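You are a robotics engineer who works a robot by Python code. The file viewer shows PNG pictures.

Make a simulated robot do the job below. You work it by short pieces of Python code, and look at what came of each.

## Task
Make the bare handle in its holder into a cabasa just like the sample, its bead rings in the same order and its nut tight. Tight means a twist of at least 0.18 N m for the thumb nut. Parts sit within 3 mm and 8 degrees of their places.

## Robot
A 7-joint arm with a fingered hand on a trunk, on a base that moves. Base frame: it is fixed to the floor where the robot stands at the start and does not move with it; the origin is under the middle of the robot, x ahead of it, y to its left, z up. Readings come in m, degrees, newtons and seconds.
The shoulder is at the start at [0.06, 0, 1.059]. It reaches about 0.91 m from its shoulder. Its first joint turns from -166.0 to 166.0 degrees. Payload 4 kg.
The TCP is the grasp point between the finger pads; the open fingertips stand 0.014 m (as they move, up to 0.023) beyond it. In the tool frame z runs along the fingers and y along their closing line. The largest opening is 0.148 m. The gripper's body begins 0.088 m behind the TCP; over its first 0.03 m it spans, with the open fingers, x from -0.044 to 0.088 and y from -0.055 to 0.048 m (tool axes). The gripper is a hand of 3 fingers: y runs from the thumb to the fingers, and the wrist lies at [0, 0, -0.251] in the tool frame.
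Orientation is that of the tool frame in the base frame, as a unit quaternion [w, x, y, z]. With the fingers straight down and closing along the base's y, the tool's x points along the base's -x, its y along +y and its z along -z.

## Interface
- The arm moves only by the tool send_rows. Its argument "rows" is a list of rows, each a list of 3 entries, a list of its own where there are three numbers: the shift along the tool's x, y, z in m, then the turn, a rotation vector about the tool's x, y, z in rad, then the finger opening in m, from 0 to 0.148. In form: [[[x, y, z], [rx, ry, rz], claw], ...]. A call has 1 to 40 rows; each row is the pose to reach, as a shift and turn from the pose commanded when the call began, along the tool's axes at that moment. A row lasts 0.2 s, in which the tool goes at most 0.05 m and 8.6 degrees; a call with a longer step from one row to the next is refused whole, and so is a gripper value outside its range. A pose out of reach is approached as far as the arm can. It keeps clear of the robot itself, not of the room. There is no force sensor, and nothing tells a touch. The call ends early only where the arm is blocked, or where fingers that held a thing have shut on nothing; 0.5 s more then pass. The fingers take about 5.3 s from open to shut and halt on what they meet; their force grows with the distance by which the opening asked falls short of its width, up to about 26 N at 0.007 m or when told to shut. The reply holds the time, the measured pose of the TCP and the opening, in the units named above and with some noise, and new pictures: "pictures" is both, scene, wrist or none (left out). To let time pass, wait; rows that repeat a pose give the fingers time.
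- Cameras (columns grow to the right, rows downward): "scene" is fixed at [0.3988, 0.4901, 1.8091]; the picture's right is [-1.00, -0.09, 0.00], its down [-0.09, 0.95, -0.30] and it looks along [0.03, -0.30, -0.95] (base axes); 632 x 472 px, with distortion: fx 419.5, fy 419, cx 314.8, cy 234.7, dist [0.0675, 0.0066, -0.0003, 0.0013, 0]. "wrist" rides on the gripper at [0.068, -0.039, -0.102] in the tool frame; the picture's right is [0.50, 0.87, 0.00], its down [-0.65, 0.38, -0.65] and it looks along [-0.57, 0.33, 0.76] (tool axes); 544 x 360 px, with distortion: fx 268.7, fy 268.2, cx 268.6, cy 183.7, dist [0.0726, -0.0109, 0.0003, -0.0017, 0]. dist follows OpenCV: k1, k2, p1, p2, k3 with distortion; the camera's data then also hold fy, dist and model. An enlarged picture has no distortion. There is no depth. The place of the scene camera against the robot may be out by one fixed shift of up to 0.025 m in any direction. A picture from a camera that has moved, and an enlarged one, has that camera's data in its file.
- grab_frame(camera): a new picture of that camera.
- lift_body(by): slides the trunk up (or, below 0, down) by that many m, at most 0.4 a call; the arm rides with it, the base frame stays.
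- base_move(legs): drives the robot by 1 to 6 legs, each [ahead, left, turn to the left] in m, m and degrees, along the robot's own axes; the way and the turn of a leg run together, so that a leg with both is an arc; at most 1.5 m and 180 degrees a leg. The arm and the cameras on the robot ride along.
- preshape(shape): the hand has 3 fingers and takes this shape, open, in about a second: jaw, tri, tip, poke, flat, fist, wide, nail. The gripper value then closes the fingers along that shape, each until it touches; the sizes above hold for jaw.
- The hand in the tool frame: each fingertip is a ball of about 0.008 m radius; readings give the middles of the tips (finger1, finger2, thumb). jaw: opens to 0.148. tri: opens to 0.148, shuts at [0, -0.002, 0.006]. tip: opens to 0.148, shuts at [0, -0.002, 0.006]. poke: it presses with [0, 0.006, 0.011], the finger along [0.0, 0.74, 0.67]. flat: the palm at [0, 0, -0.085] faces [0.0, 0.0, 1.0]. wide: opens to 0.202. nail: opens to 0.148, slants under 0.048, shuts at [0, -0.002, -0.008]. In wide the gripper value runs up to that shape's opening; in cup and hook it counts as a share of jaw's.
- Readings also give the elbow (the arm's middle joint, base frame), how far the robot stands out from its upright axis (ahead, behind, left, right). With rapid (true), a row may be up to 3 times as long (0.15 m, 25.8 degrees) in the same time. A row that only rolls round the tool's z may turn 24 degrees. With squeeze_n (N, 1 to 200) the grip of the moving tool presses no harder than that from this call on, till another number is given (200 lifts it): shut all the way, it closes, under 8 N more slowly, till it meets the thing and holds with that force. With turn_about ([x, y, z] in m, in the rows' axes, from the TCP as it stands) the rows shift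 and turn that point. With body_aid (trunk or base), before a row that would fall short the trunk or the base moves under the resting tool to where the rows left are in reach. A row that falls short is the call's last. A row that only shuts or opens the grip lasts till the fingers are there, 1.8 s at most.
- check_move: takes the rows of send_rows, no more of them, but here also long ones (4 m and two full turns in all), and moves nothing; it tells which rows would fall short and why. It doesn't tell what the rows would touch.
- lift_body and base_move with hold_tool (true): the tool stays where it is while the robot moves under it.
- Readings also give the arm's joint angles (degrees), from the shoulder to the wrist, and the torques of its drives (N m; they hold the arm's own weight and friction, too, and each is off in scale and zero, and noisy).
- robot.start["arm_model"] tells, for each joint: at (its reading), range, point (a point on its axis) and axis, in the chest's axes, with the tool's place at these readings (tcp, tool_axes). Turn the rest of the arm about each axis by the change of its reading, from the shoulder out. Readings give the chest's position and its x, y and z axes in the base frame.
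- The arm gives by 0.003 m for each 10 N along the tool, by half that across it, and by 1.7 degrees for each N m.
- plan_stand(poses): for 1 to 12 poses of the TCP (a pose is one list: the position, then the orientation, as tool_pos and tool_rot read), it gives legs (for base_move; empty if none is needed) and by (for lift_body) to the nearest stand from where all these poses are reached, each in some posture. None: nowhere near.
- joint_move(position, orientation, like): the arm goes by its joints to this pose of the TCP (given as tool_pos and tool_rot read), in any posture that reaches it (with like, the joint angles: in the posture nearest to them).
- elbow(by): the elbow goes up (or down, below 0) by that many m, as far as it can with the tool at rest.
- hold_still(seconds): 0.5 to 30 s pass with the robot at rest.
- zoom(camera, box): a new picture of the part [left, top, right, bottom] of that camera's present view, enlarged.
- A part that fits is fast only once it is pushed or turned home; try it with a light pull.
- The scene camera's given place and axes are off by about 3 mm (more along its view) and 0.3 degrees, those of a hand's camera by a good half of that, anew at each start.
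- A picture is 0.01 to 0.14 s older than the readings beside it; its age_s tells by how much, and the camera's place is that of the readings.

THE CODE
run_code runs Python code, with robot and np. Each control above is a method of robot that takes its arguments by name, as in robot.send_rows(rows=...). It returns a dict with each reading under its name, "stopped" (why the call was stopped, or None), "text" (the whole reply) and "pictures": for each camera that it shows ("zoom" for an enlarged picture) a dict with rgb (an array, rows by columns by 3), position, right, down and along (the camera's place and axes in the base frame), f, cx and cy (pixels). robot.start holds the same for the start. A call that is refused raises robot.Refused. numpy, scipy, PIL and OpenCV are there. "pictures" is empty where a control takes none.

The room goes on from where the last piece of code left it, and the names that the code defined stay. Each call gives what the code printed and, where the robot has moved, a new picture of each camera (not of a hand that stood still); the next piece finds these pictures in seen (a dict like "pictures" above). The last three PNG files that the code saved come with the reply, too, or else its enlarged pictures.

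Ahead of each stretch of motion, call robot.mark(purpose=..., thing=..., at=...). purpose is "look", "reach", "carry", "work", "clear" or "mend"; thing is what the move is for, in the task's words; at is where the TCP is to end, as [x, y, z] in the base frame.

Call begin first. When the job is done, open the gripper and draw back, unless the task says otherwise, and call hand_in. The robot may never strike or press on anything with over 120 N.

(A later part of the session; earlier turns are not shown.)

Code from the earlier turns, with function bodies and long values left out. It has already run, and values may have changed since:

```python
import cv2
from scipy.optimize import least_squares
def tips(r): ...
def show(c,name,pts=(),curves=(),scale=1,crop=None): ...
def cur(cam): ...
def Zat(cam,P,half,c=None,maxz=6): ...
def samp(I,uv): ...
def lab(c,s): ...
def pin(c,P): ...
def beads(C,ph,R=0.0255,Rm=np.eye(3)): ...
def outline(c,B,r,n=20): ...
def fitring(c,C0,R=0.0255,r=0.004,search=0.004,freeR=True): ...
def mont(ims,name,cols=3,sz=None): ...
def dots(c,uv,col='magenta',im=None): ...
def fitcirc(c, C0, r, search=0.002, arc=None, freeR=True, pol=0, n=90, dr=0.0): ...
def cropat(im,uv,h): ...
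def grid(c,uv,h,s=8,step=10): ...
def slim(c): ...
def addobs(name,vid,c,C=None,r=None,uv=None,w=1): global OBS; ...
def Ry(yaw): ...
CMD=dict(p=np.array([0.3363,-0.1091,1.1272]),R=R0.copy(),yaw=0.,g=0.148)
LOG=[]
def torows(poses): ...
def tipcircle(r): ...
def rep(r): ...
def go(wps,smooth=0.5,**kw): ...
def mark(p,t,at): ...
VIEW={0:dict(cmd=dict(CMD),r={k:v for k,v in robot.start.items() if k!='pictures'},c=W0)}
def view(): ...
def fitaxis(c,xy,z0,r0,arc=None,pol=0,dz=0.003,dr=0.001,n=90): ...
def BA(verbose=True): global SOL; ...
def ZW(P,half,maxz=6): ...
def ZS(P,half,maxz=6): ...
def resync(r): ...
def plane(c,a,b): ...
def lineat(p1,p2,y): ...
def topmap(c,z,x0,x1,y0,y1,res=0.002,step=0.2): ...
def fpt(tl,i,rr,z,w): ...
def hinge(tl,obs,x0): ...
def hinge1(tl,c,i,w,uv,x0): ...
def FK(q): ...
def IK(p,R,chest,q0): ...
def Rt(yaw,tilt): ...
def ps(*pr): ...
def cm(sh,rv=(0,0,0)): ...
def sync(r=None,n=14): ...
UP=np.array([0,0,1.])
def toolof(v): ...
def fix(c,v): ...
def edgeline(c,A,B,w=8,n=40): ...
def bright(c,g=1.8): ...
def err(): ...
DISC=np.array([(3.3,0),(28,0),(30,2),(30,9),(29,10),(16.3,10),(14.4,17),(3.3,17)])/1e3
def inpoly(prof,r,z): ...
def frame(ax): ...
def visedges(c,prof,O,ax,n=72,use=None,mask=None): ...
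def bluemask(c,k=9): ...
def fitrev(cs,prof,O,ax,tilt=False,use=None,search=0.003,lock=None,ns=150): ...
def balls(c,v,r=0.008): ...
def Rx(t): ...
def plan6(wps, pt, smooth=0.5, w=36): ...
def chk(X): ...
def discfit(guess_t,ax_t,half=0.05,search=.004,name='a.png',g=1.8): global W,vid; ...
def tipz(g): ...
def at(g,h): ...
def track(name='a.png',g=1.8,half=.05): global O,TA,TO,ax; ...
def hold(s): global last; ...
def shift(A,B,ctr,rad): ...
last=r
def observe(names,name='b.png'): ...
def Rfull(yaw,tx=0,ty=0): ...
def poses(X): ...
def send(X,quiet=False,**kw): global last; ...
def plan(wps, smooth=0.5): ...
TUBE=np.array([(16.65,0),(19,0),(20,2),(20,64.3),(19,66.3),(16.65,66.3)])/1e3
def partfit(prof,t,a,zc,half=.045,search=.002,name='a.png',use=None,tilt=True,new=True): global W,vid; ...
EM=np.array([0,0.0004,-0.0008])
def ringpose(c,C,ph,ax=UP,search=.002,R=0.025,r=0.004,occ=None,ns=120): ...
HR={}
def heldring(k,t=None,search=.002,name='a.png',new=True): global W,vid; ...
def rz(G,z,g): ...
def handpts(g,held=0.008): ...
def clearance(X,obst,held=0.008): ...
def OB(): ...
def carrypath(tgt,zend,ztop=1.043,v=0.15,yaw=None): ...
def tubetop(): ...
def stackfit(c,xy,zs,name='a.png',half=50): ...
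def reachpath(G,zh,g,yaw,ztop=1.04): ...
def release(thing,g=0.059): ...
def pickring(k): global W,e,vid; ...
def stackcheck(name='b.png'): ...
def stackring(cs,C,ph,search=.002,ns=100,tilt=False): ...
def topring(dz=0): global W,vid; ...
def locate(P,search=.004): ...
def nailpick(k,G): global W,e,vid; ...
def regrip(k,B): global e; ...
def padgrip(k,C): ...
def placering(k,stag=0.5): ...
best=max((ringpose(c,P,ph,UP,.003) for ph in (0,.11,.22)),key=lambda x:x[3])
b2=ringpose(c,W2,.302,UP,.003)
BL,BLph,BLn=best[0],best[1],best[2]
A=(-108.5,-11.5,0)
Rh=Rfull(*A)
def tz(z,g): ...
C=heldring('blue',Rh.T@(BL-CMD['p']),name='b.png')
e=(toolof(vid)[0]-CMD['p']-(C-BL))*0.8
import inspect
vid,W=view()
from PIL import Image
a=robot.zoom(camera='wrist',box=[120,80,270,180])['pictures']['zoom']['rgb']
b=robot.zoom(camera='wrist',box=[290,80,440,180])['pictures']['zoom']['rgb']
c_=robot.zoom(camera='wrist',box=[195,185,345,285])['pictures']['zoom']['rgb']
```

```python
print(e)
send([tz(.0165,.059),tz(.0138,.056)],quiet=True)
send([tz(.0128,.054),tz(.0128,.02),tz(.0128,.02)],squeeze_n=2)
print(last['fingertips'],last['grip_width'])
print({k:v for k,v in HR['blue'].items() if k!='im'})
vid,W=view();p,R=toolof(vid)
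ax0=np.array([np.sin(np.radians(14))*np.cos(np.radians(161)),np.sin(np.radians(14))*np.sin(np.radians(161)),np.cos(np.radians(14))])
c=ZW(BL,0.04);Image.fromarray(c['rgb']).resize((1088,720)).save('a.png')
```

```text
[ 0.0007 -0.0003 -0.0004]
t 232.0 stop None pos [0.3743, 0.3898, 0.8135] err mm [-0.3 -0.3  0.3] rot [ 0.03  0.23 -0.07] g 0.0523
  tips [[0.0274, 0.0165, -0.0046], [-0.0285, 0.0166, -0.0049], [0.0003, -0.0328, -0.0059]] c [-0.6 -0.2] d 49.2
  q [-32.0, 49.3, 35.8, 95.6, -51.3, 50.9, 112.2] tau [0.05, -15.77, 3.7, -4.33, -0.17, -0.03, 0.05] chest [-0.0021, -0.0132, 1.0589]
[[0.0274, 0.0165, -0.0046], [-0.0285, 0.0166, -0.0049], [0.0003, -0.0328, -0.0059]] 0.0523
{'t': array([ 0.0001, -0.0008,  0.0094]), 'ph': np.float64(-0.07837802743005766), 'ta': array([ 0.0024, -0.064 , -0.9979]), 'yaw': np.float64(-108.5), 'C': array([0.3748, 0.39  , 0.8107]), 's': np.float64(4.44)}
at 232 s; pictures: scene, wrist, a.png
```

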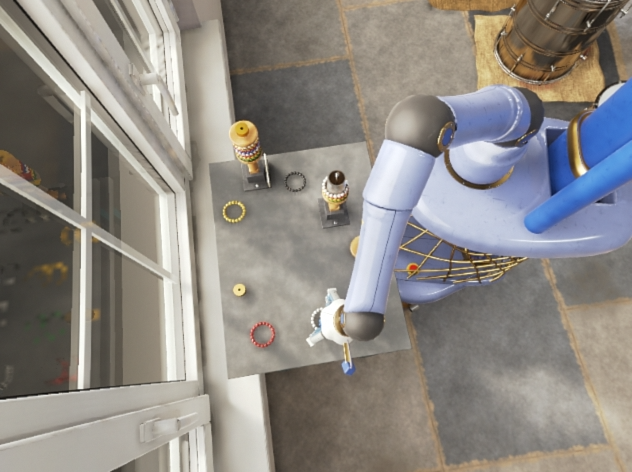

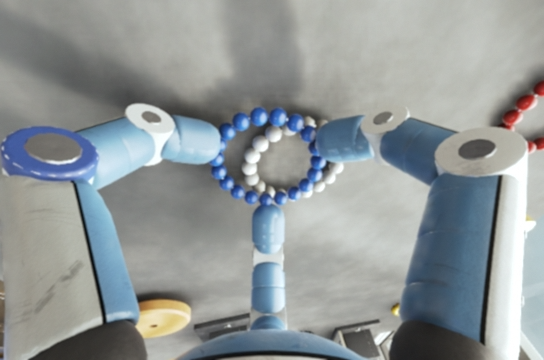

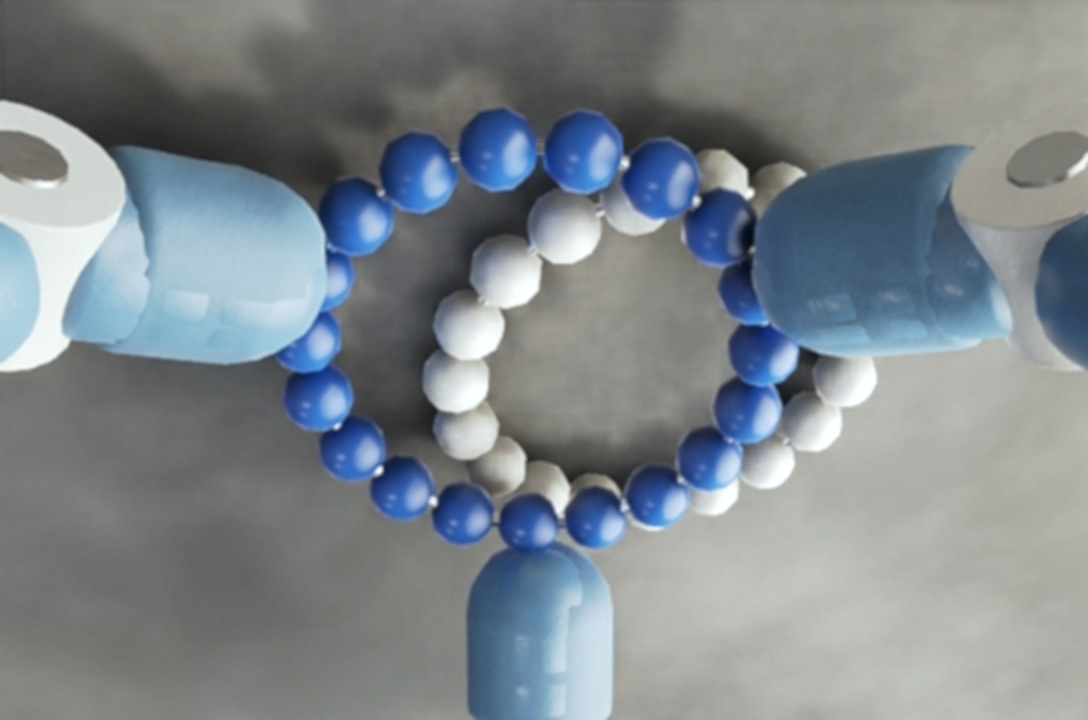

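```python
heldring('blue',[0,-0.0005,0.0027],search=.002)
heldring('blue',search=.001)
```

```text
blue [0.3745 0.3901 0.8112] ph -0.078 ax [-0.1992  0.0664  0.9777] 4.45 in tool [ 0.58 -0.03  2.31] tips above [6.6 7.  8.7] radial [31.6 33.5 32.7]
blue [0.3745 0.3901 0.8112] ph -0.078 ax [-0.1977  0.0692  0.9778] 4.32 in tool [ 0.57 -0.02  2.37] tips above [6.8 7.  8.7] radial [31.5 33.5 32.7]
at 232 s; pictures: a.png
```

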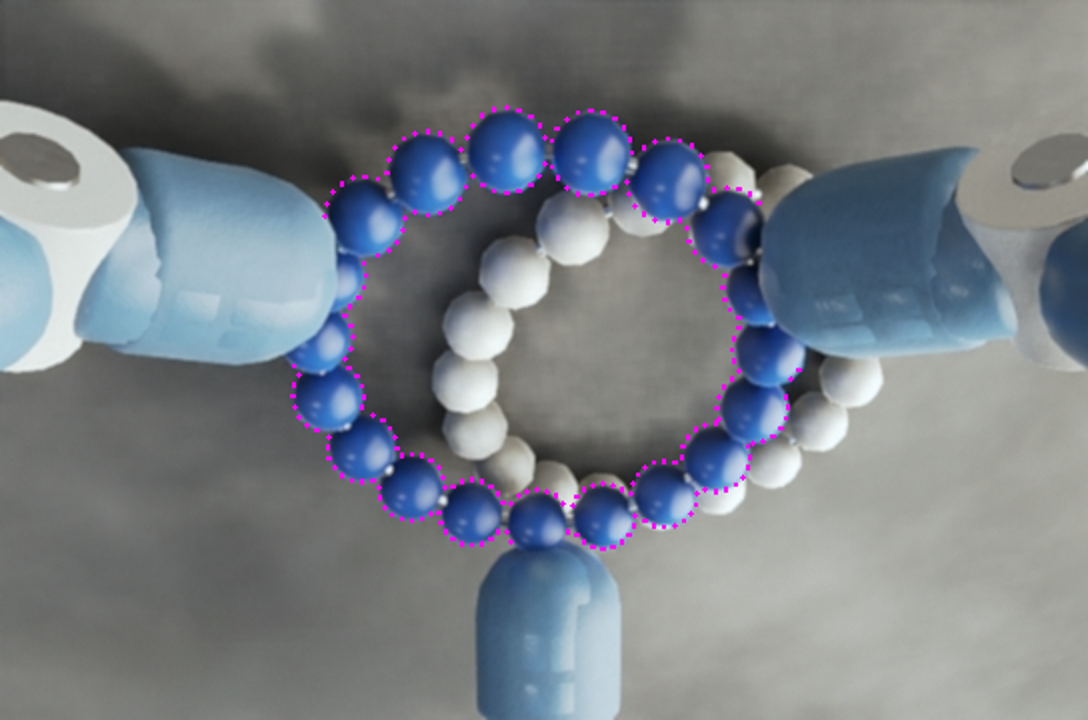

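```python
p=CMD['p'].copy()
send([np.r_[p+0.003*UP,A[0],.02,-11.5,0],np.r_[p+0.008*UP,A[0],.02,-8.5,0],np.r_[p+0.013*UP,A[0],.02,-4,0],np.r_[p+0.016*UP,A[0],.02,0,0]])
heldring('blue',[0.0003,0,0.003],search=.002)
```

```text
time: 233.3
tool_pos: [0.3746, 0.3892, 0.829]
tool_rot: [-0.001, 0.812, 0.584, 0.003]
grip_width: 0.0271
shape: nail
fingertips: [[0.0182, 0.0101, -0.0076], [-0.0183, 0.0101, -0.0086], [0.0004, -0.0197, -0.0083]]
joint angles: [-23.0, 51.3, 42.9, 92.0, -41.4, 53.4, 99.3]
joint torques: [-0.15, -16.16, 5.19, -4.77, 0.03, -0.01, 0.01]
elbow: [0.3085, 0.1198, 1.2492]
joints allow a turn about the tool's z of: [140.0, -290.0]
trunk travel left (down, up): [-0.494, 0.096]
robot x, y, heading: [0.0013, -0.0131, 0.1]
stands out: [0.438, 0.293, 0.508, 0.282]
chest position: [-0.0021, -0.0132, 1.0589]
chest axes: [[1.0, 0.0015, 0.0], [-0.0015, 1.0, -0.0002], [0.0, 0.0002, 1.0]]
stopped in row 4: the held thing left the tool; the commanded pose is now the measured one
sync [0.375  0.3893 0.829 ] read [0.3746, 0.3892, 0.829] yaw -108.49 z axis [ 0.003  0.004 -1.   ] rms 0.27
Traceback (most recent call last):
  File "code93", line 2, in <module>
    send([np.r_[p+0.003*UP,A[0],.02,-11.5,0],np.r_[p+0.008*UP,A[0],.02,-8.5,0],np.r_[p+0.013*UP,A[0],.02,-4,0],np.r_[p+0.016*UP,A[0],.02,0,0]])
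    ~~~~^^^^^^^^^^^^^^^^^^^^^^^^^^^^^^^^^^^^^^^^^^^^^^^^^^^^^^^^^^^^^^^^^^^^^^^^^^^^^^^^^^^^^^^^^^^^^^^^^^^^^^^^^^^^^^^^^^^^^^^^^^^^^^^^^^^^^^^
  File "code55", line 14, in send
    print(r['text']);sync(r);raise RuntimeError('stopped: '+str(r['stopped']))
                             ^^^^^^^^^^^^^^^^^^^^^^^^^^^^^^^^^^^^^^^^^^^^^^^^^
RuntimeError: stopped: stopped in row 4: the held thing left the tool; the commanded pose is now the measured one
at 233 s; pictures: scene, wrist
```

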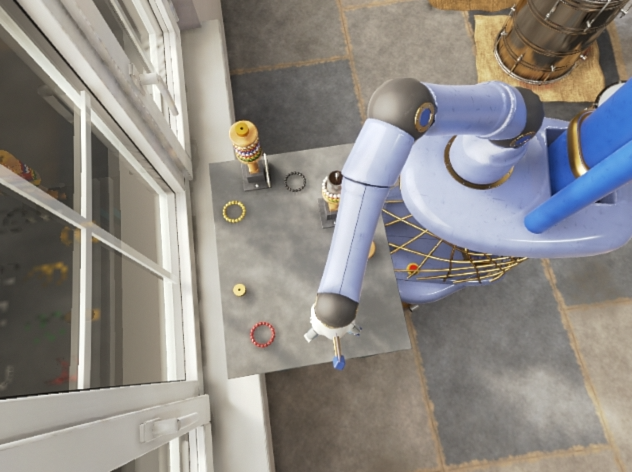

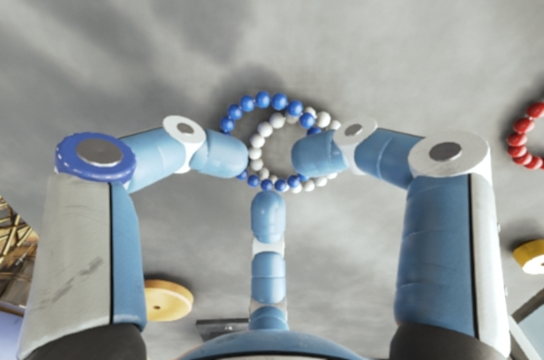

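```python
CMD['tilt']=CMD['ty']=0;CMD['g']=0.0271
print(CMD)
prev=None
for c,r in LOG[:-55]:
    if 'fingertips' not in r: continue
    ft=np.array(r['fingertips'])*1e3
    if prev is not None and abs(r['grip_width']-prev)<0.0004: continue
    prev=r['grip_width']
    print(r['time'],r.get('shape'),'cmdz',round(c['p'][2],4),'g',round(float(c['g']),4),'w',r['grip_width'],'z',r['tool_pos'][2],'rad',np.round(np.hypot(ft[:,0],ft[:,1]),1),'tz',np.round(ft[:,2],1),'d',round(np.hypot(ft[:,0],ft[:,1]).mean()-r['grip_width']*500,1))
vid,W=view();p,R=toolof(vid);tp=p+np.array(last['fingertips'])@R.T
ims=[]
for t in tp:
    c=ZW(t+0.008*UP,0.025);uv,nn,ok=outline(c,t[None],0.008);ims.append(np.array(dots(c,np.r_[uv.reshape(-1,2),np.atleast_2d(pin(c,t))]).resize((816,540))))
Image.fromarray(np.vstack([np.hstack(ims[:2]),np.hstack([ims[2],ims[2]*0])])).save('a.png')
print(robot.start['text'][:3000])
```

```text
{'p': array([0.375 , 0.3893, 0.829 ]), 'R': array([[ 0.3171,  0.9484,  0.003 ],
       [ 0.9484, -0.3171,  0.004 ],
       [ 0.0048,  0.0016, -1.    ]]), 'yaw': -108.48864816531236, 'g': 0.0271, 'tilt': 0, 'ty': 0}
3.3 jaw cmdz 0.885 g 0.086 w 0.0855 z 0.8835 rad [49.6 49.9 52.1] tz [5.9 6.1 5.2] d 7.8
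5.2 jaw cmdz 0.8176 g 0.074 w 0.0733 z 0.8171 rad [44.9 45.2 44.5] tz [6.4 5.9 6.1] d 8.2
6.6 jaw cmdz 0.8139 g 0.069 w 0.0681 z 0.8148 rad [41.7 41.7 42.2] tz [6.4 5.7 5.8] d 7.8
7.7 jaw cmdz 0.8156 g 0.052 w 0.0557 z 0.8152 rad [33.6 33.6 34.7] tz [5.1 4.4 5.2] d 6.1
11.5 jaw cmdz 1.0541 g 0.052 w 0.052 z 1.0541 rad [32.2 32.1 34.4] tz [5.2 6.4 4.8] d 6.9
18.5 jaw cmdz 1.0548 g 0.052 w 0.0525 z 1.0551 rad [34.1 32.8 34.1] tz [5.2 5.9 7. ] d 7.4
29.4 jaw cmdz 0.11 g 0.1 w 0.0975 z 0.1109 rad [57.4 56.8 57.8] tz [6.5 6.4 5.5] d 8.6
32.0 jaw cmdz 0.0201 g 0.079 w 0.0794 z 0.019 rad [46.8 47.8 47.2] tz [6.6 5.7 5.8] d 7.6
33.7 jaw cmdz 0.0168 g 0.062 w 0.0622 z 0.0173 rad [40.1 40.3 39.1] tz [5.8 6.  5. ] d 8.7
35.8 jaw cmdz 0.0168 g 0.062 w 0.0617 z 0.0169 rad [38.9 38.5 39.1] tz [6.4 5.2 5. ] d 8.0
38.6 jaw cmdz 0.0158 g 0.056 w 0.0589 z 0.0159 rad [37.9 38.7 31.2] tz [5.5 4.9 4.5] d 6.5
51.6 jaw cmdz 0.0445 g 0.08 w 0.0804 z 0.0437 rad [48.3 48.2 48.2] tz [6.4 6.2 6.1] d 8.0
59.6 nail cmdz 0.0275 g 0.072 w 0.0731 z 0.028 rad [43.9 43.9 45.2] tz [6.4 6.2 6.1] d 7.8
61.1 nail cmdz 0.012 g 0.068 w 0.0681 z 0.0116 rad [40.9 41.8 42. ] tz [3.2 3.  4.4] d 7.5
63.8 nail cmdz 0.012 g 0.0 w 0.0296 z 0.0116 rad [14.6 27.8 20.2] tz [-9.9 -8.5 -8.7] d 6.1
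65.3 nail cmdz 0.016 g 0.046 w 0.0472 z 0.0166 rad [29.9 30.9 30.9] tz [-7.8 -7.8 -7.3] d 7.0
66.1 nail cmdz 0.024 g 0.055 w 0.0531 z 0.0248 rad [35.8 35.9 34.2] tz [-4.1 -3.9 -4.3] d 8.7
67.2 nail cmdz 0.026 g 0.063 w 0.0613 z 0.0261 rad [39.7 39.2 39.8] tz [1.5 1.4 0.7] d 8.9
69.4 nail cmdz 0.0052 g 0.059 w 0.0626 z 0.0091 rad [33.2 38.7 36.2] tz [-0.4  1.6  0.1] d 4.7
70.0 nail cmdz 0.0017 g 0.053 w 0.06 z 0.0081 rad [33.9 37.7 36.2] tz [-1.5 -1.7 -0.7] d 5.9
71.4 nail cmdz 0.022 g 0.04 w 0.058 z 0.022 rad [34.2 37.4 35.7] tz [-3.1 -0.8 -2.4] d 6.8
108.9 nail cmdz 0.9385 g 0.072 w 0.0715 z 0.939 rad [42.8 43.9 43.7] tz [5.9 6.1 5.8] d 7.7
113.7 nail cmdz 0.885 g 0.054 w 0.0551 z 0.8839 rad [35.8 34.8 34.9] tz [-5.3 -3.6 -4.9] d 7.6
115.1 nail cmdz 0.8462 g 0.05 w 0.0501 z 0.8453 rad [33.2 32.2 33.3] tz [-7.3 -7.7 -7.2] d 7.8
116.2 nail cmdz 0.8462 g 0.02 w 0.0342 z 0.8451 rad [26.3 25.8 23.7] tz [-8.1 -8.3 -8.2] d 8.2
125.9 nail cmdz 0.9757 g 0.046 w 0.0473 z 0.9751 rad [31.8 30.8 31. ] tz [-7.5 -8.2 -7.5] d 7.6
129.6 nail cmdz 0.8228 g 0.057 w 0.056 z 0.8211 rad [37.2 37.3 36.1] tz [-3.6 -3.3 -2.2] d 8.9
130.9 nail cmdz 0.8012 g 0.047 w 0.0535 z 0.8031 rad [32.8 33.7 33.9] tz [-4.9 -5.1 -5.3] d 6.7
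132.3 nail cmdz 0.8142 g 0.02 w 0.0517 z 0.8127 rad [31.  31.9 32.4] tz [-5.4 -4.9 -5.1] d 5.9
133.6 nail cmdz 0.8042 g 0.02 w 0.0512 z 0.8062 rad [31.1 31.1 32.4] tz [-6.  -6.1 -5.5] d 5.9
time: 0.0
tool_pos: [0.3366, -0.1094, 1.1258]
tool_rot: [-0.001, 0.0, 1.0, 0.0]
grip_width: 0.1479
shape: jaw
fingertips: [[0.071, 0.0417, 0.006], [-0.0715, 0.0409, 0.0058], [-0.0008, -0.082, 0.0062]]
joint angles: [-23.6, -14.4, -36.7, 110.6, -8.6, 81.1, -100.9]
joint torques: [-0.02, -2.2, 1.76, -6.4, -0.11, -0.05, 0.02]
elbow: [0.0187, -0.0423, 1.392]
trunk travel left (down, up): [-0.494, 0.096]
robot x, y, heading: [-0.002, -0.0031, -0.1]
stands out: [0.419, 0.285, 0.335, 0.261]
chest position: [0.0002, -0.0002, 1.0578]
chest axes: [[1.0, 0.0, 0.0], [0.0, 1.0, 0.0], [0.0, 0.0, 1.0]]
at 233 s; pictures: a.png
```

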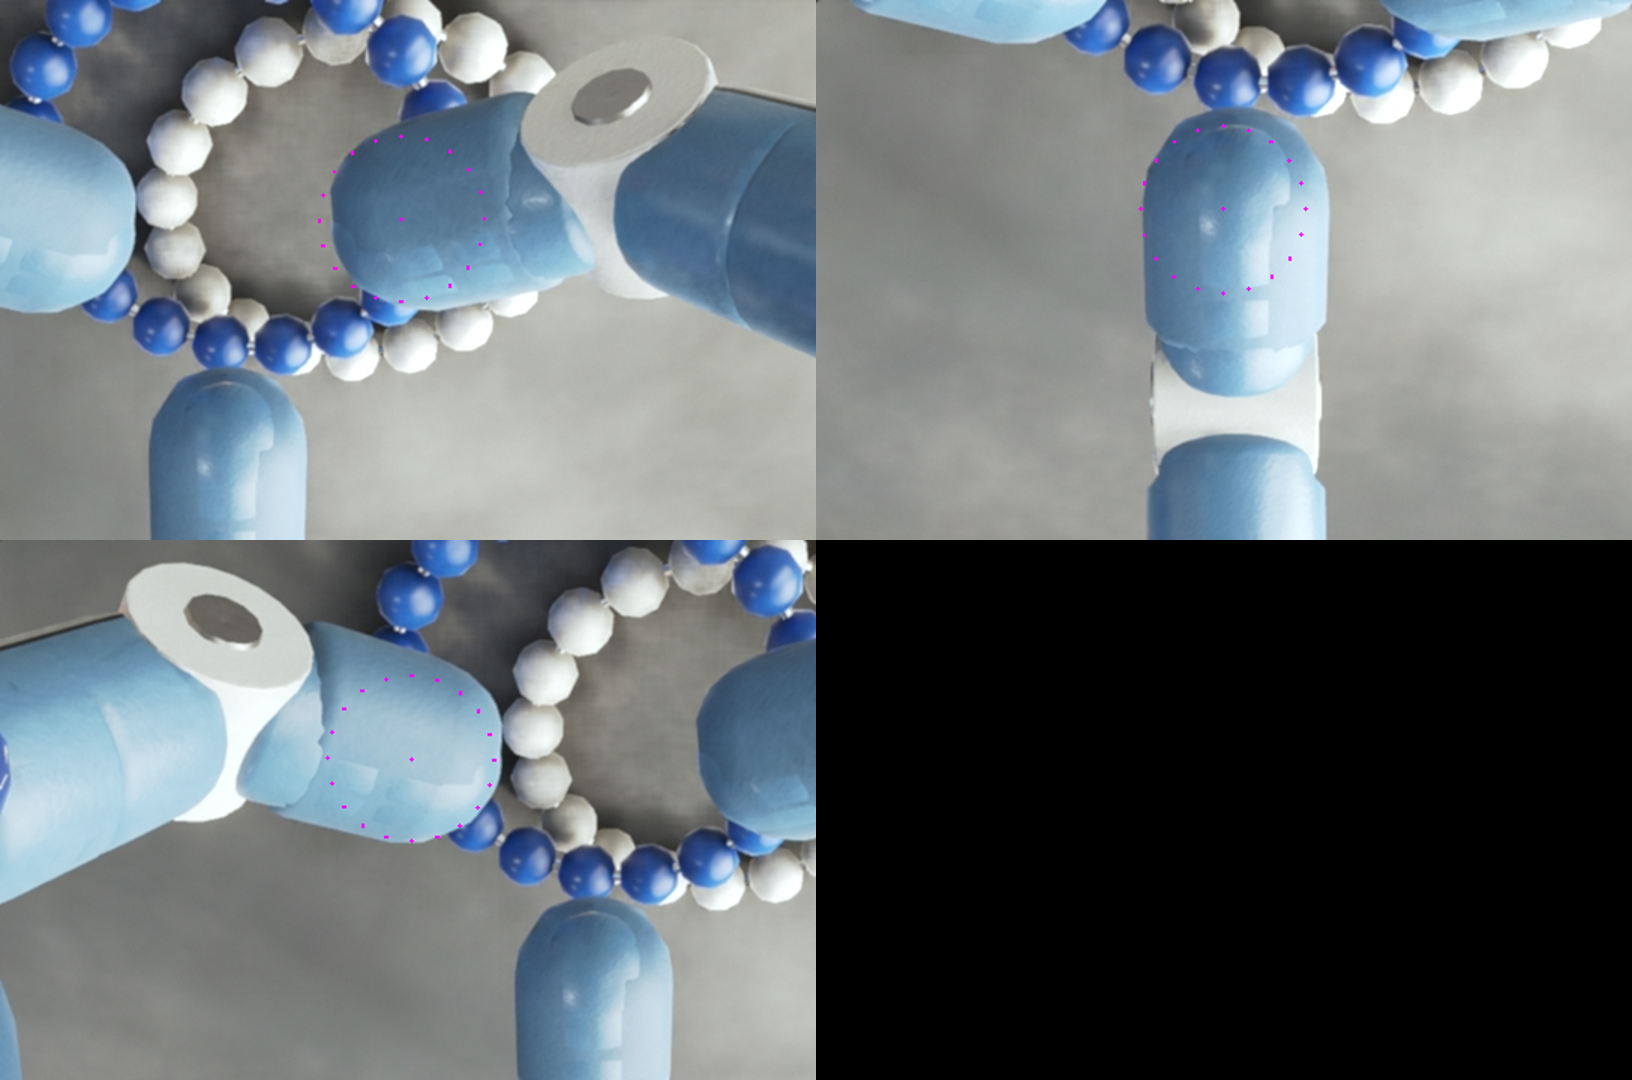

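```python
import time
t0=time.time();seen_t={}
for i,v in VIEW.items():
    r=v['r']
    if r['time']>=130: seen_t[r['time']]=i
print(seen_t)
def rview(i,t0):
    v=VIEW[i];r=v['r'];p,R=toolof(i);tp=p+np.array(r['fingertips'])@R.T
    return p,R,tp,v['c']
print(VIEW[max(VIEW)]['c'].keys())
sel=[i for t,i in seen_t.items() if 203<t<211 or 219<t<228 or 130<t<141]
tiles=[]
for i in sel:
    im=np.ascontiguousarray(cv2.resize(VIEW[i]['c']['rgb'][85:265,135:405],None,fx=1.5,fy=1.5,interpolation=cv2.INTER_CUBIC));cv2.putText(im,str(VIEW[i]['r']['time']),(5,20),0,0.7,(255,0,0),2);tiles.append(im)
while len(tiles)%4: tiles.append(tiles[0]*0)
Image.fromarray(np.vstack([np.hstack(tiles[j:j+4]) for j in range(0,len(tiles),4)])).save('a.png')
```

```text
{130.9: 41, 131.3: 42, 132.3: 43, 133.6: 44, 135.3: 45, 137.3: 46, 140.3: 47, 144.3: 48, 146.4: 49, 151.6: 50, 154.6: 51, 158.5: 52, 160.7: 53, 162.0: 54, 166.0: 55, 169.1: 56, 173.5: 57, 175.4: 58, 176.7: 59, 180.4: 60, 183.4: 61, 187.2: 62, 190.3: 63, 193.7: 64, 196.8: 65, 198.8: 66, 201.7: 67, 203.8: 68, 204.7: 69, 205.7: 70, 206.6: 71, 208.1: 72, 208.8: 73, 210.8: 74, 216.5: 75, 219.8: 76, 222.4: 77, 224.4: 78, 226.2: 79, 227.2: 80, 228.1: 81, 230.0: 83, 232.0: 86, 233.3: 87}
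dict_keys(['position', 'right', 'down', 'along', 'f', 'cx', 'cy', 'fy', 'dist', 'model', 'age_s', 'rgb'])
at 233 s; pictures: a.png
```

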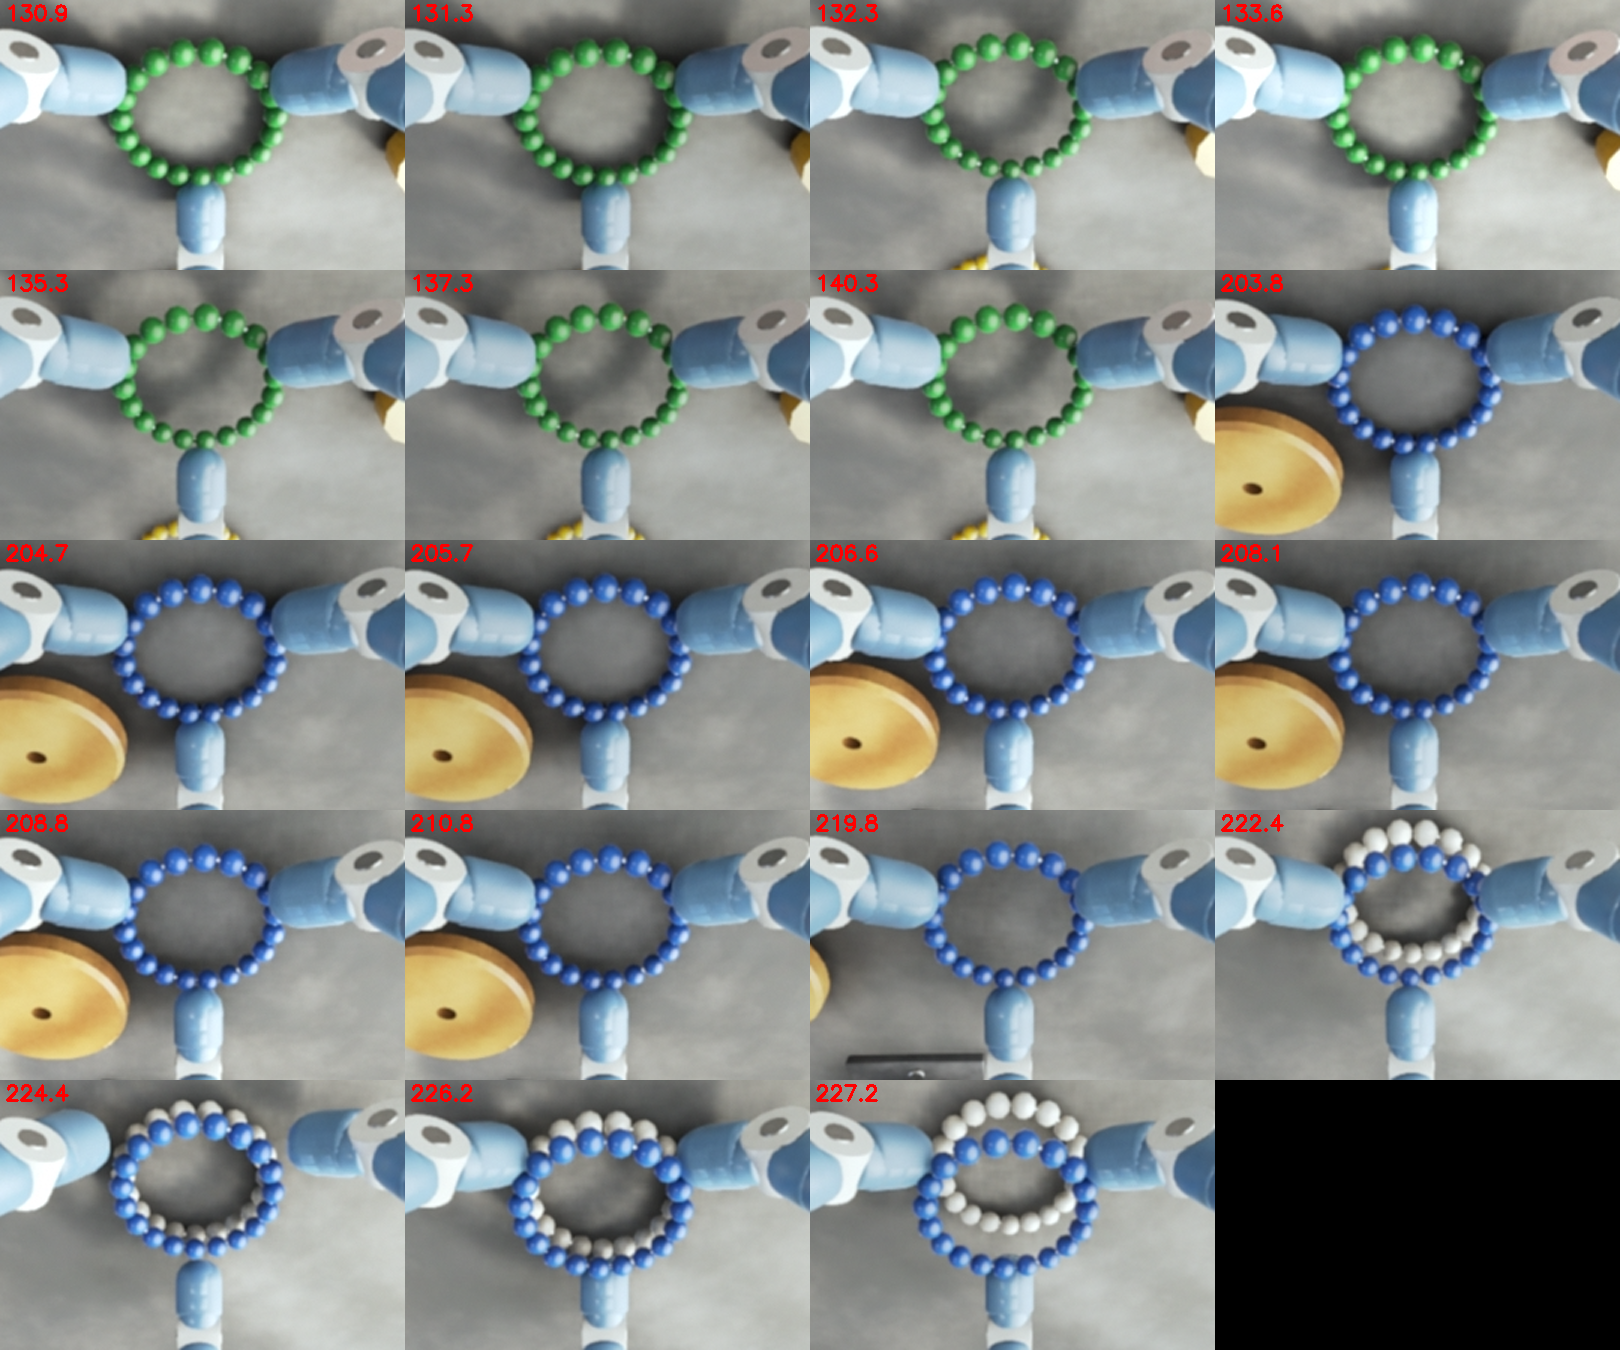

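```python
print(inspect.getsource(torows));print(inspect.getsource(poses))
for g in (0.046,0.02,0.052,0.04):
    print(g,repr(np.interp(np.linspace(0,1,41),[0,1],[g,g]).mean()))
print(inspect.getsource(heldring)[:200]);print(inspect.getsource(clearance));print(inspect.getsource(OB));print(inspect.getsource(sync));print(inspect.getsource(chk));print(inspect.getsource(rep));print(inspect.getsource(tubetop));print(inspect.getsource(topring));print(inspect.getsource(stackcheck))
```

```text
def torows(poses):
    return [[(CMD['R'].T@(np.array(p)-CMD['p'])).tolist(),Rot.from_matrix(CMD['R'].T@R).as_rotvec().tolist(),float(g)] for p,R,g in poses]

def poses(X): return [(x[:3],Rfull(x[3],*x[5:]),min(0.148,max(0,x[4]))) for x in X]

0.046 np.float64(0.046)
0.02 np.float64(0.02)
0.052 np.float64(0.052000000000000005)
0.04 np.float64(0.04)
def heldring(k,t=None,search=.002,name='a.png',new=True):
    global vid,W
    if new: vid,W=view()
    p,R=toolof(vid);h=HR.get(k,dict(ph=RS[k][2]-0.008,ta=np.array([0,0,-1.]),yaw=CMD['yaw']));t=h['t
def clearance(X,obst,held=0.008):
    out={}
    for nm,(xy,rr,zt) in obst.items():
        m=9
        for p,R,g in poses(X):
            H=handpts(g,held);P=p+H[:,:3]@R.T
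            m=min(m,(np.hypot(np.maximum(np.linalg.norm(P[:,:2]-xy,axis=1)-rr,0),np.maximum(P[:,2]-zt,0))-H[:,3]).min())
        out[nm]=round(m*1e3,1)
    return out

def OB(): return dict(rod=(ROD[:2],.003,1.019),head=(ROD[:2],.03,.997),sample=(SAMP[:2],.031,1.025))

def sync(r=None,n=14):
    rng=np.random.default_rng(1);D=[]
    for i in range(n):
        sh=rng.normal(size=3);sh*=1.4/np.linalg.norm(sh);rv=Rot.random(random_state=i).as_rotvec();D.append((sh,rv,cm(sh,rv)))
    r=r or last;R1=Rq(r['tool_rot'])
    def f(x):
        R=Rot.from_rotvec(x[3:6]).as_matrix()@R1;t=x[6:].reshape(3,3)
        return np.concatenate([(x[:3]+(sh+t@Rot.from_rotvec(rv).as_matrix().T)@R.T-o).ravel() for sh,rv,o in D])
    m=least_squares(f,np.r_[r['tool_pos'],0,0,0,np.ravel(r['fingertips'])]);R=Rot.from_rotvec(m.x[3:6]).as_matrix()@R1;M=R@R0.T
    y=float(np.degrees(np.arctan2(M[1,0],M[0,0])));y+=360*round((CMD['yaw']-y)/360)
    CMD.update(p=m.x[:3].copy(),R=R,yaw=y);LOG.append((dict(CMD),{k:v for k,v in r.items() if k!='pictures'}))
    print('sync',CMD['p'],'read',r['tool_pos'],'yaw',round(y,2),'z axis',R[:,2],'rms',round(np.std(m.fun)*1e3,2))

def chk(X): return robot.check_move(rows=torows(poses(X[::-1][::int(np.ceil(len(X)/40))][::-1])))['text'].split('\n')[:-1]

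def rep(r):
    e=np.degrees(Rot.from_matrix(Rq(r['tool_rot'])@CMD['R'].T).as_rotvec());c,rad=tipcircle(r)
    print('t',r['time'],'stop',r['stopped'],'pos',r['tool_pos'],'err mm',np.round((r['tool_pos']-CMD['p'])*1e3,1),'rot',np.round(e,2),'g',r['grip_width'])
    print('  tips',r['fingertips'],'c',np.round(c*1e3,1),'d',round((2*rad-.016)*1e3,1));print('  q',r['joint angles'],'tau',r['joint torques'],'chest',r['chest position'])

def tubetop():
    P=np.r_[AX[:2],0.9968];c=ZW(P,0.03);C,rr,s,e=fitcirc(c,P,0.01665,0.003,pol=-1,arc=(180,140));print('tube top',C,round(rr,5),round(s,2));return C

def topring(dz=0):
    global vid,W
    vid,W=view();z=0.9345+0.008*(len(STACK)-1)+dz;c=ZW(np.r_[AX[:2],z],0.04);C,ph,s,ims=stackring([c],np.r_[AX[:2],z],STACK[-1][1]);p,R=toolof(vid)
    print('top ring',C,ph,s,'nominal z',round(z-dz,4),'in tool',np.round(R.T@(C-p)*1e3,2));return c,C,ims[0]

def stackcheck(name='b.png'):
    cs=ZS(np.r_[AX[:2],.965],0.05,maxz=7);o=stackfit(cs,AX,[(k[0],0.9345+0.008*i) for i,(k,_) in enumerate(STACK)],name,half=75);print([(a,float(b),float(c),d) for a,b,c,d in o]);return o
at 233 s; pictures: none, as the robot has not moved
```

```python
vid,W=view();p,R=toolof(vid);tp=p+np.array(last['fingertips'])@R.T
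occ=np.r_[tp,tp+(tp-p)*[.3,.3,0]+[0,0,.012],tp+(tp-p)*[.6,.6,0]+[0,0,.024]]
c=ZW(BL,0.045)
C,ph,ax,s,im=ringpose(c,BL,-0.078,ax0,.003,occ=occ);print(C,ph,ax,s,np.degrees(np.arccos(ax[2])),np.degrees(np.arctan2(ax[1],ax[0])))
im.resize((1088,720)).save('a.png')
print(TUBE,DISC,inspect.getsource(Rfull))
# slant of the last link of finger 1 from its joint cap
Tc=np.array([0.068,-0.039,-0.102]);Rc=np.array([[0.5,0.866,0],[-0.655,0.378,-0.654],[-0.567,0.327,0.756]]).T
n=np.array([np.sin(np.radians(30)),-np.cos(np.radians(30)),0]);u=np.array([np.cos(np.radians(30)),.5,0])
for s_,uv,tip in ((27,(354,130),(20.5,-8)),(52,(383,118),(32.4,-5)),(58.4,(393,112),(37.5,-1.8))):
    d=Rc@np.array([(uv[0]-268.6)/268.7/1.015,(uv[1]-183.7)/268.2/1.015,1])
    for off in (.009,.010):
        P=Tc+d*(off-Tc@n)/(d@n);print(s_,off,round(P@u*1e3,1),round(P[2]*1e3,1),'slant',round(np.degrees(np.arctan2(P@u*1e3-tip[0],tip[1]-P[2]*1e3)),1),'len',round(np.hypot(P@u*1e3-tip[0],tip[1]-P[2]*1e3),1))
```

```text
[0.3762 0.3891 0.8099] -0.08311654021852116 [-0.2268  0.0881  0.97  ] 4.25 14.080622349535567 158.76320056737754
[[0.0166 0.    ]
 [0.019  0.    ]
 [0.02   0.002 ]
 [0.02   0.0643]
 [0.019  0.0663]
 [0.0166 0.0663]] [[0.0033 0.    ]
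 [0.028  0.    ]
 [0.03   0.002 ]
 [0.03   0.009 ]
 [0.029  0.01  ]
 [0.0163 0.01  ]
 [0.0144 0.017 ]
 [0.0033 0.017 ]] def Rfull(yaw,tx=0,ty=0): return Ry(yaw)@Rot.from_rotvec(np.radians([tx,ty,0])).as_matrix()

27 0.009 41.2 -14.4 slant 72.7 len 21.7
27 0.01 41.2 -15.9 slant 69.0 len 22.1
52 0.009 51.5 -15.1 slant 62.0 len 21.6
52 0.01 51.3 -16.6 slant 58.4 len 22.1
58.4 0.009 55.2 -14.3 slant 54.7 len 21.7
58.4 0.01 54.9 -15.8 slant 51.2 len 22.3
at 233 s; pictures: a.png
```

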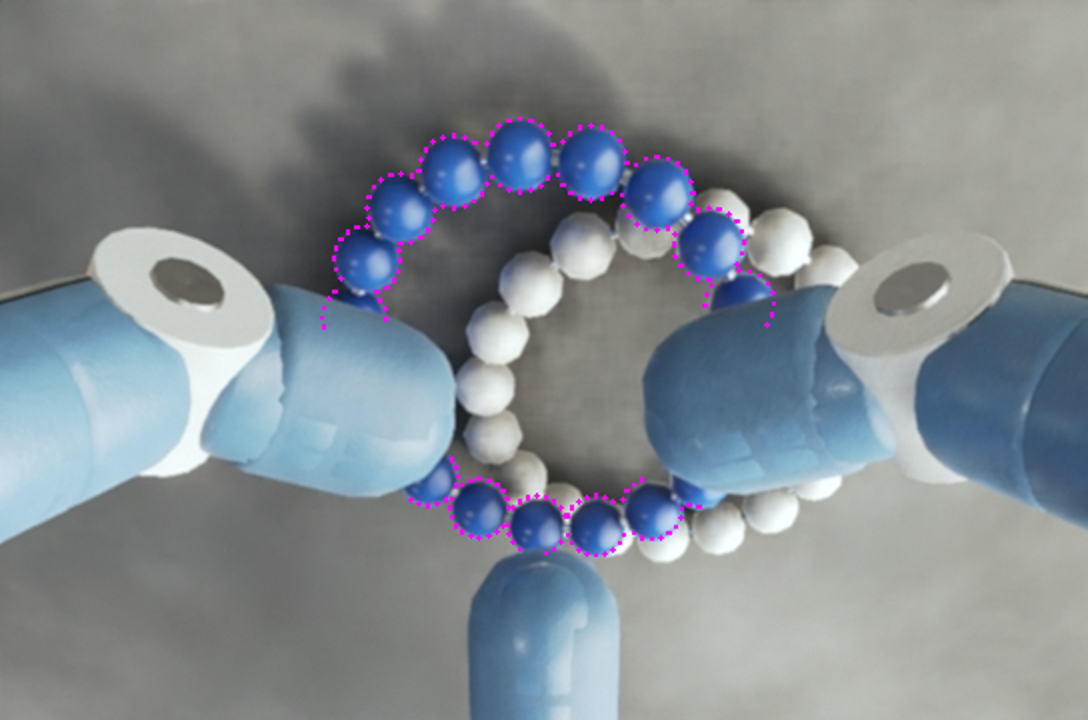

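```python
BL=np.array([0.3755,0.3895,0.8105]);axb=np.array([-0.229,0.085,0]);axb[2]=np.sqrt(1-axb@axb)
def tiltfor(yaw,ax):
    m=least_squares(lambda t:Rfull(yaw,*t)[:,2]+ax,[0,0]);return np.r_[yaw,m.x]
A=tiltfor(-50.5,axb);print(A)
mark('mend','blue bead ring',BL+0.0013*axb)
X=plan([(BL+0.014*axb-EM,A,0.056,0.05)],0.3)
for x,(p,R,g) in zip(X,poses(X)):
    rr=g/2+.008;T=p+np.array([[rr*.866,rr/2,tipz(g)],[-rr*.866,rr/2,tipz(g)],[0,-rr,tipz(g)]])@R.T;d=T-BL;hz=d@axb;ra=np.linalg.norm(d-hz[:,None]*axb,axis=1)
    print(np.round(x,3),np.round(np.hypot(hz,ra-.025)*1e3,1))
print(chk(X))
send(X,squeeze_n=18)
HR['blue']=dict(ph=-0.08,ta=np.array([0,0,-1.]),yaw=CMD['yaw'],t=np.array([0,0,.014]))
heldring('blue',search=.003)
```

```text
[-50.5     -7.0983 -12.2274]
[   0.375    0.389    0.829 -105.888    0.028   -0.318   -0.548] [23.2 22.8 32.3]
[  0.375   0.389   0.828 -98.841   0.032  -1.181  -2.034] [23.  22.5 31.2]
[  0.374   0.39    0.828 -91.102   0.036  -2.128  -3.666] [22.9 22.4 30.1]
[  0.374   0.39    0.827 -83.364   0.04   -3.076  -5.298] [22.9 22.5 29.1]
[  0.373   0.39    0.827 -75.625   0.043  -4.023  -6.93 ] [23.1 22.8 28.1]
[  0.373   0.39    0.826 -67.886   0.047  -4.97   -8.561] [23.5 23.3 27.1]
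[  0.373   0.39    0.826 -60.148   0.051  -5.917 -10.193] [22.3 22.4 24.5]
[  0.372   0.39    0.825 -53.101   0.055  -6.78  -11.679] [21.2 21.6 22.1]
[  0.372   0.39    0.825 -50.5     0.056  -7.098 -12.227] [20.9 21.3 21.2]
['every row is in reach']
t 235.5 stop None pos [0.3723, 0.39, 0.8247] err mm [ 0.  -0.3 -0.2] rot [ 0.21 -0.14  0.34] g 0.0546
  tips [[0.0311, 0.0182, -0.0028], [-0.0311, 0.0171, -0.0042], [0.0001, -0.0361, -0.0036]] c [ 0.3 -0.2] d 55.8
  q [-27.5, 51.5, 45.1, 96.3, -60.5, 57.9, 60.5] tau [0.53, -16.42, 5.12, -4.11, -0.32, 0.01, 0.02] chest [-0.0021, -0.0133, 1.0584]
blue [0.3764 0.3898 0.8083] ph -0.09 ax [-0.19    0.1021  0.9765] 3.83 in tool [ 0.8   0.59 17.17] tips above [20.5 22.4 19.1] radial [34.8 35.3 37.6]
at 235 s; pictures: scene, wrist, a.png
```

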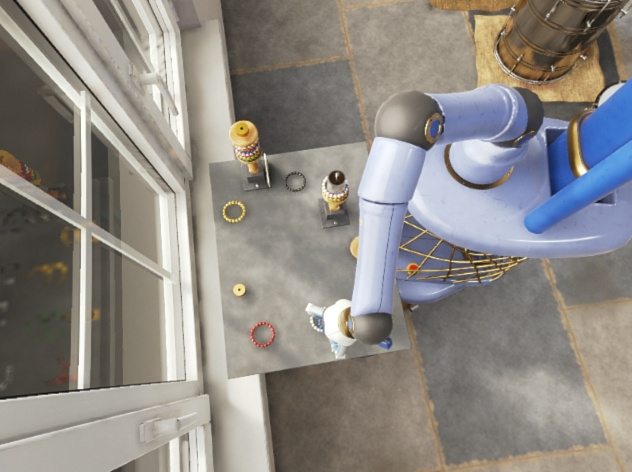

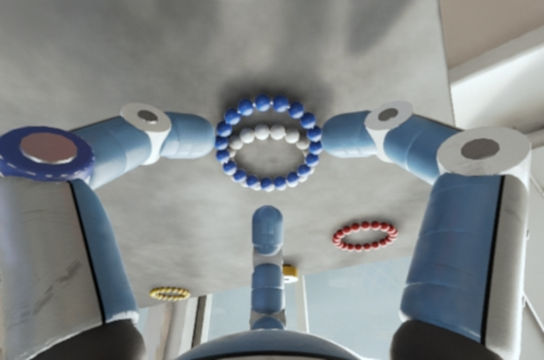

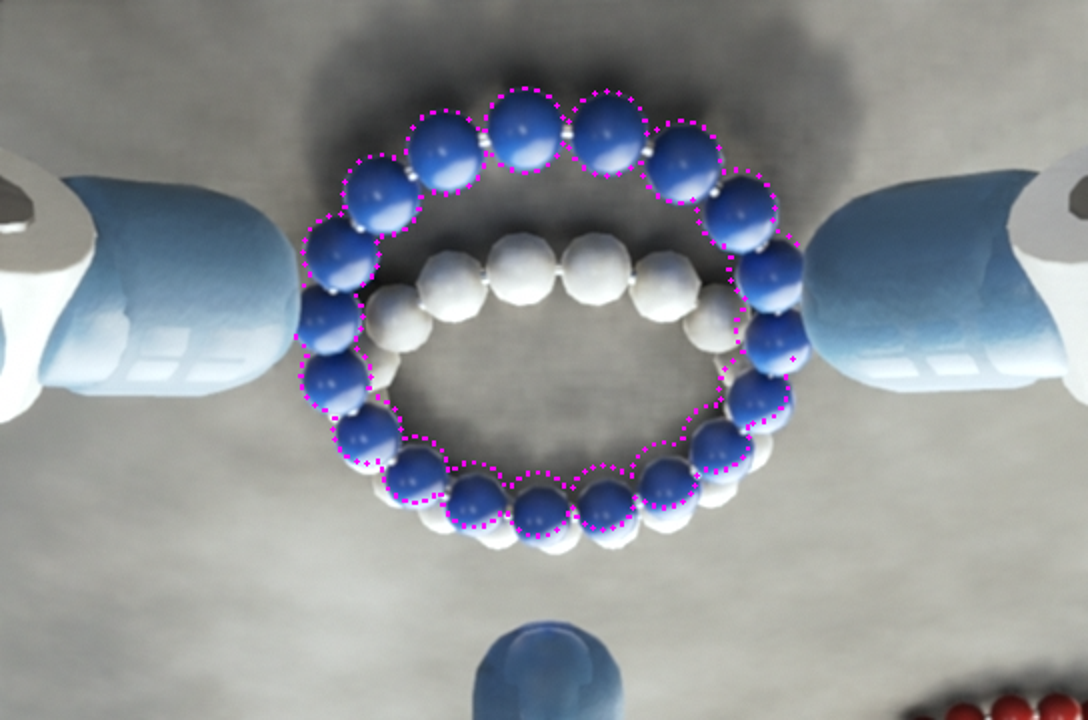

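```python
best=None
for t in ([0.0005,0.0003,.015],[0.0005,0.0003,.016],[0,0,.014]):
    HR['blue']=dict(ph=-0.085,ta=np.array([0,0,-1.]),yaw=CMD['yaw'],t=np.array(t))
    heldring('blue',search=.0007,name=None,new=False)
    if best is None or HR['blue']['s']>best['s']: best=HR['blue']
HR['blue']=best;best['im'].resize((1088,720)).save('a.png')
p,R=toolof(vid);tp=p+np.array(last['fingertips'])@R.T
ims=[]
for t in tp:
    acc=np.mean([ZW(t,0.014)['rgb'].astype(float) for _ in range(3)],0);ims.append(cv2.resize(np.clip(acc*1.25,0,255).astype(np.uint8),(816,540),interpolation=cv2.INTER_CUBIC))
Image.fromarray(np.vstack([np.hstack(ims[:2]),np.hstack([ims[2],np.array(HR['white1']['im'].resize((816,540)))])])).save('b.png')
```

```text
blue [0.3767 0.3897 0.8082] ph -0.087 ax [-0.2158  0.1157  0.9696] 3.79 in tool [ 0.59  0.77 17.4 ] tips above [21.3 21.6 19.7] radial [34.5 35.7 37.6]
blue [0.3764 0.3898 0.8084] ph -0.089 ax [-0.1983  0.0981  0.9752] 3.66 in tool [ 0.82  0.61 17.07] tips above [20.3 22.1 19.3] radial [34.8 35.4 37.5]
blue [0.3764 0.3897 0.8082] ph -0.09 ax [-0.192   0.1064  0.9756] 3.68 in tool [ 0.77  0.6  17.29] tips above [20.7 22.4 19.1] radial [34.7 35.3 37.6]
at 235 s; pictures: a.png, b.png
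```

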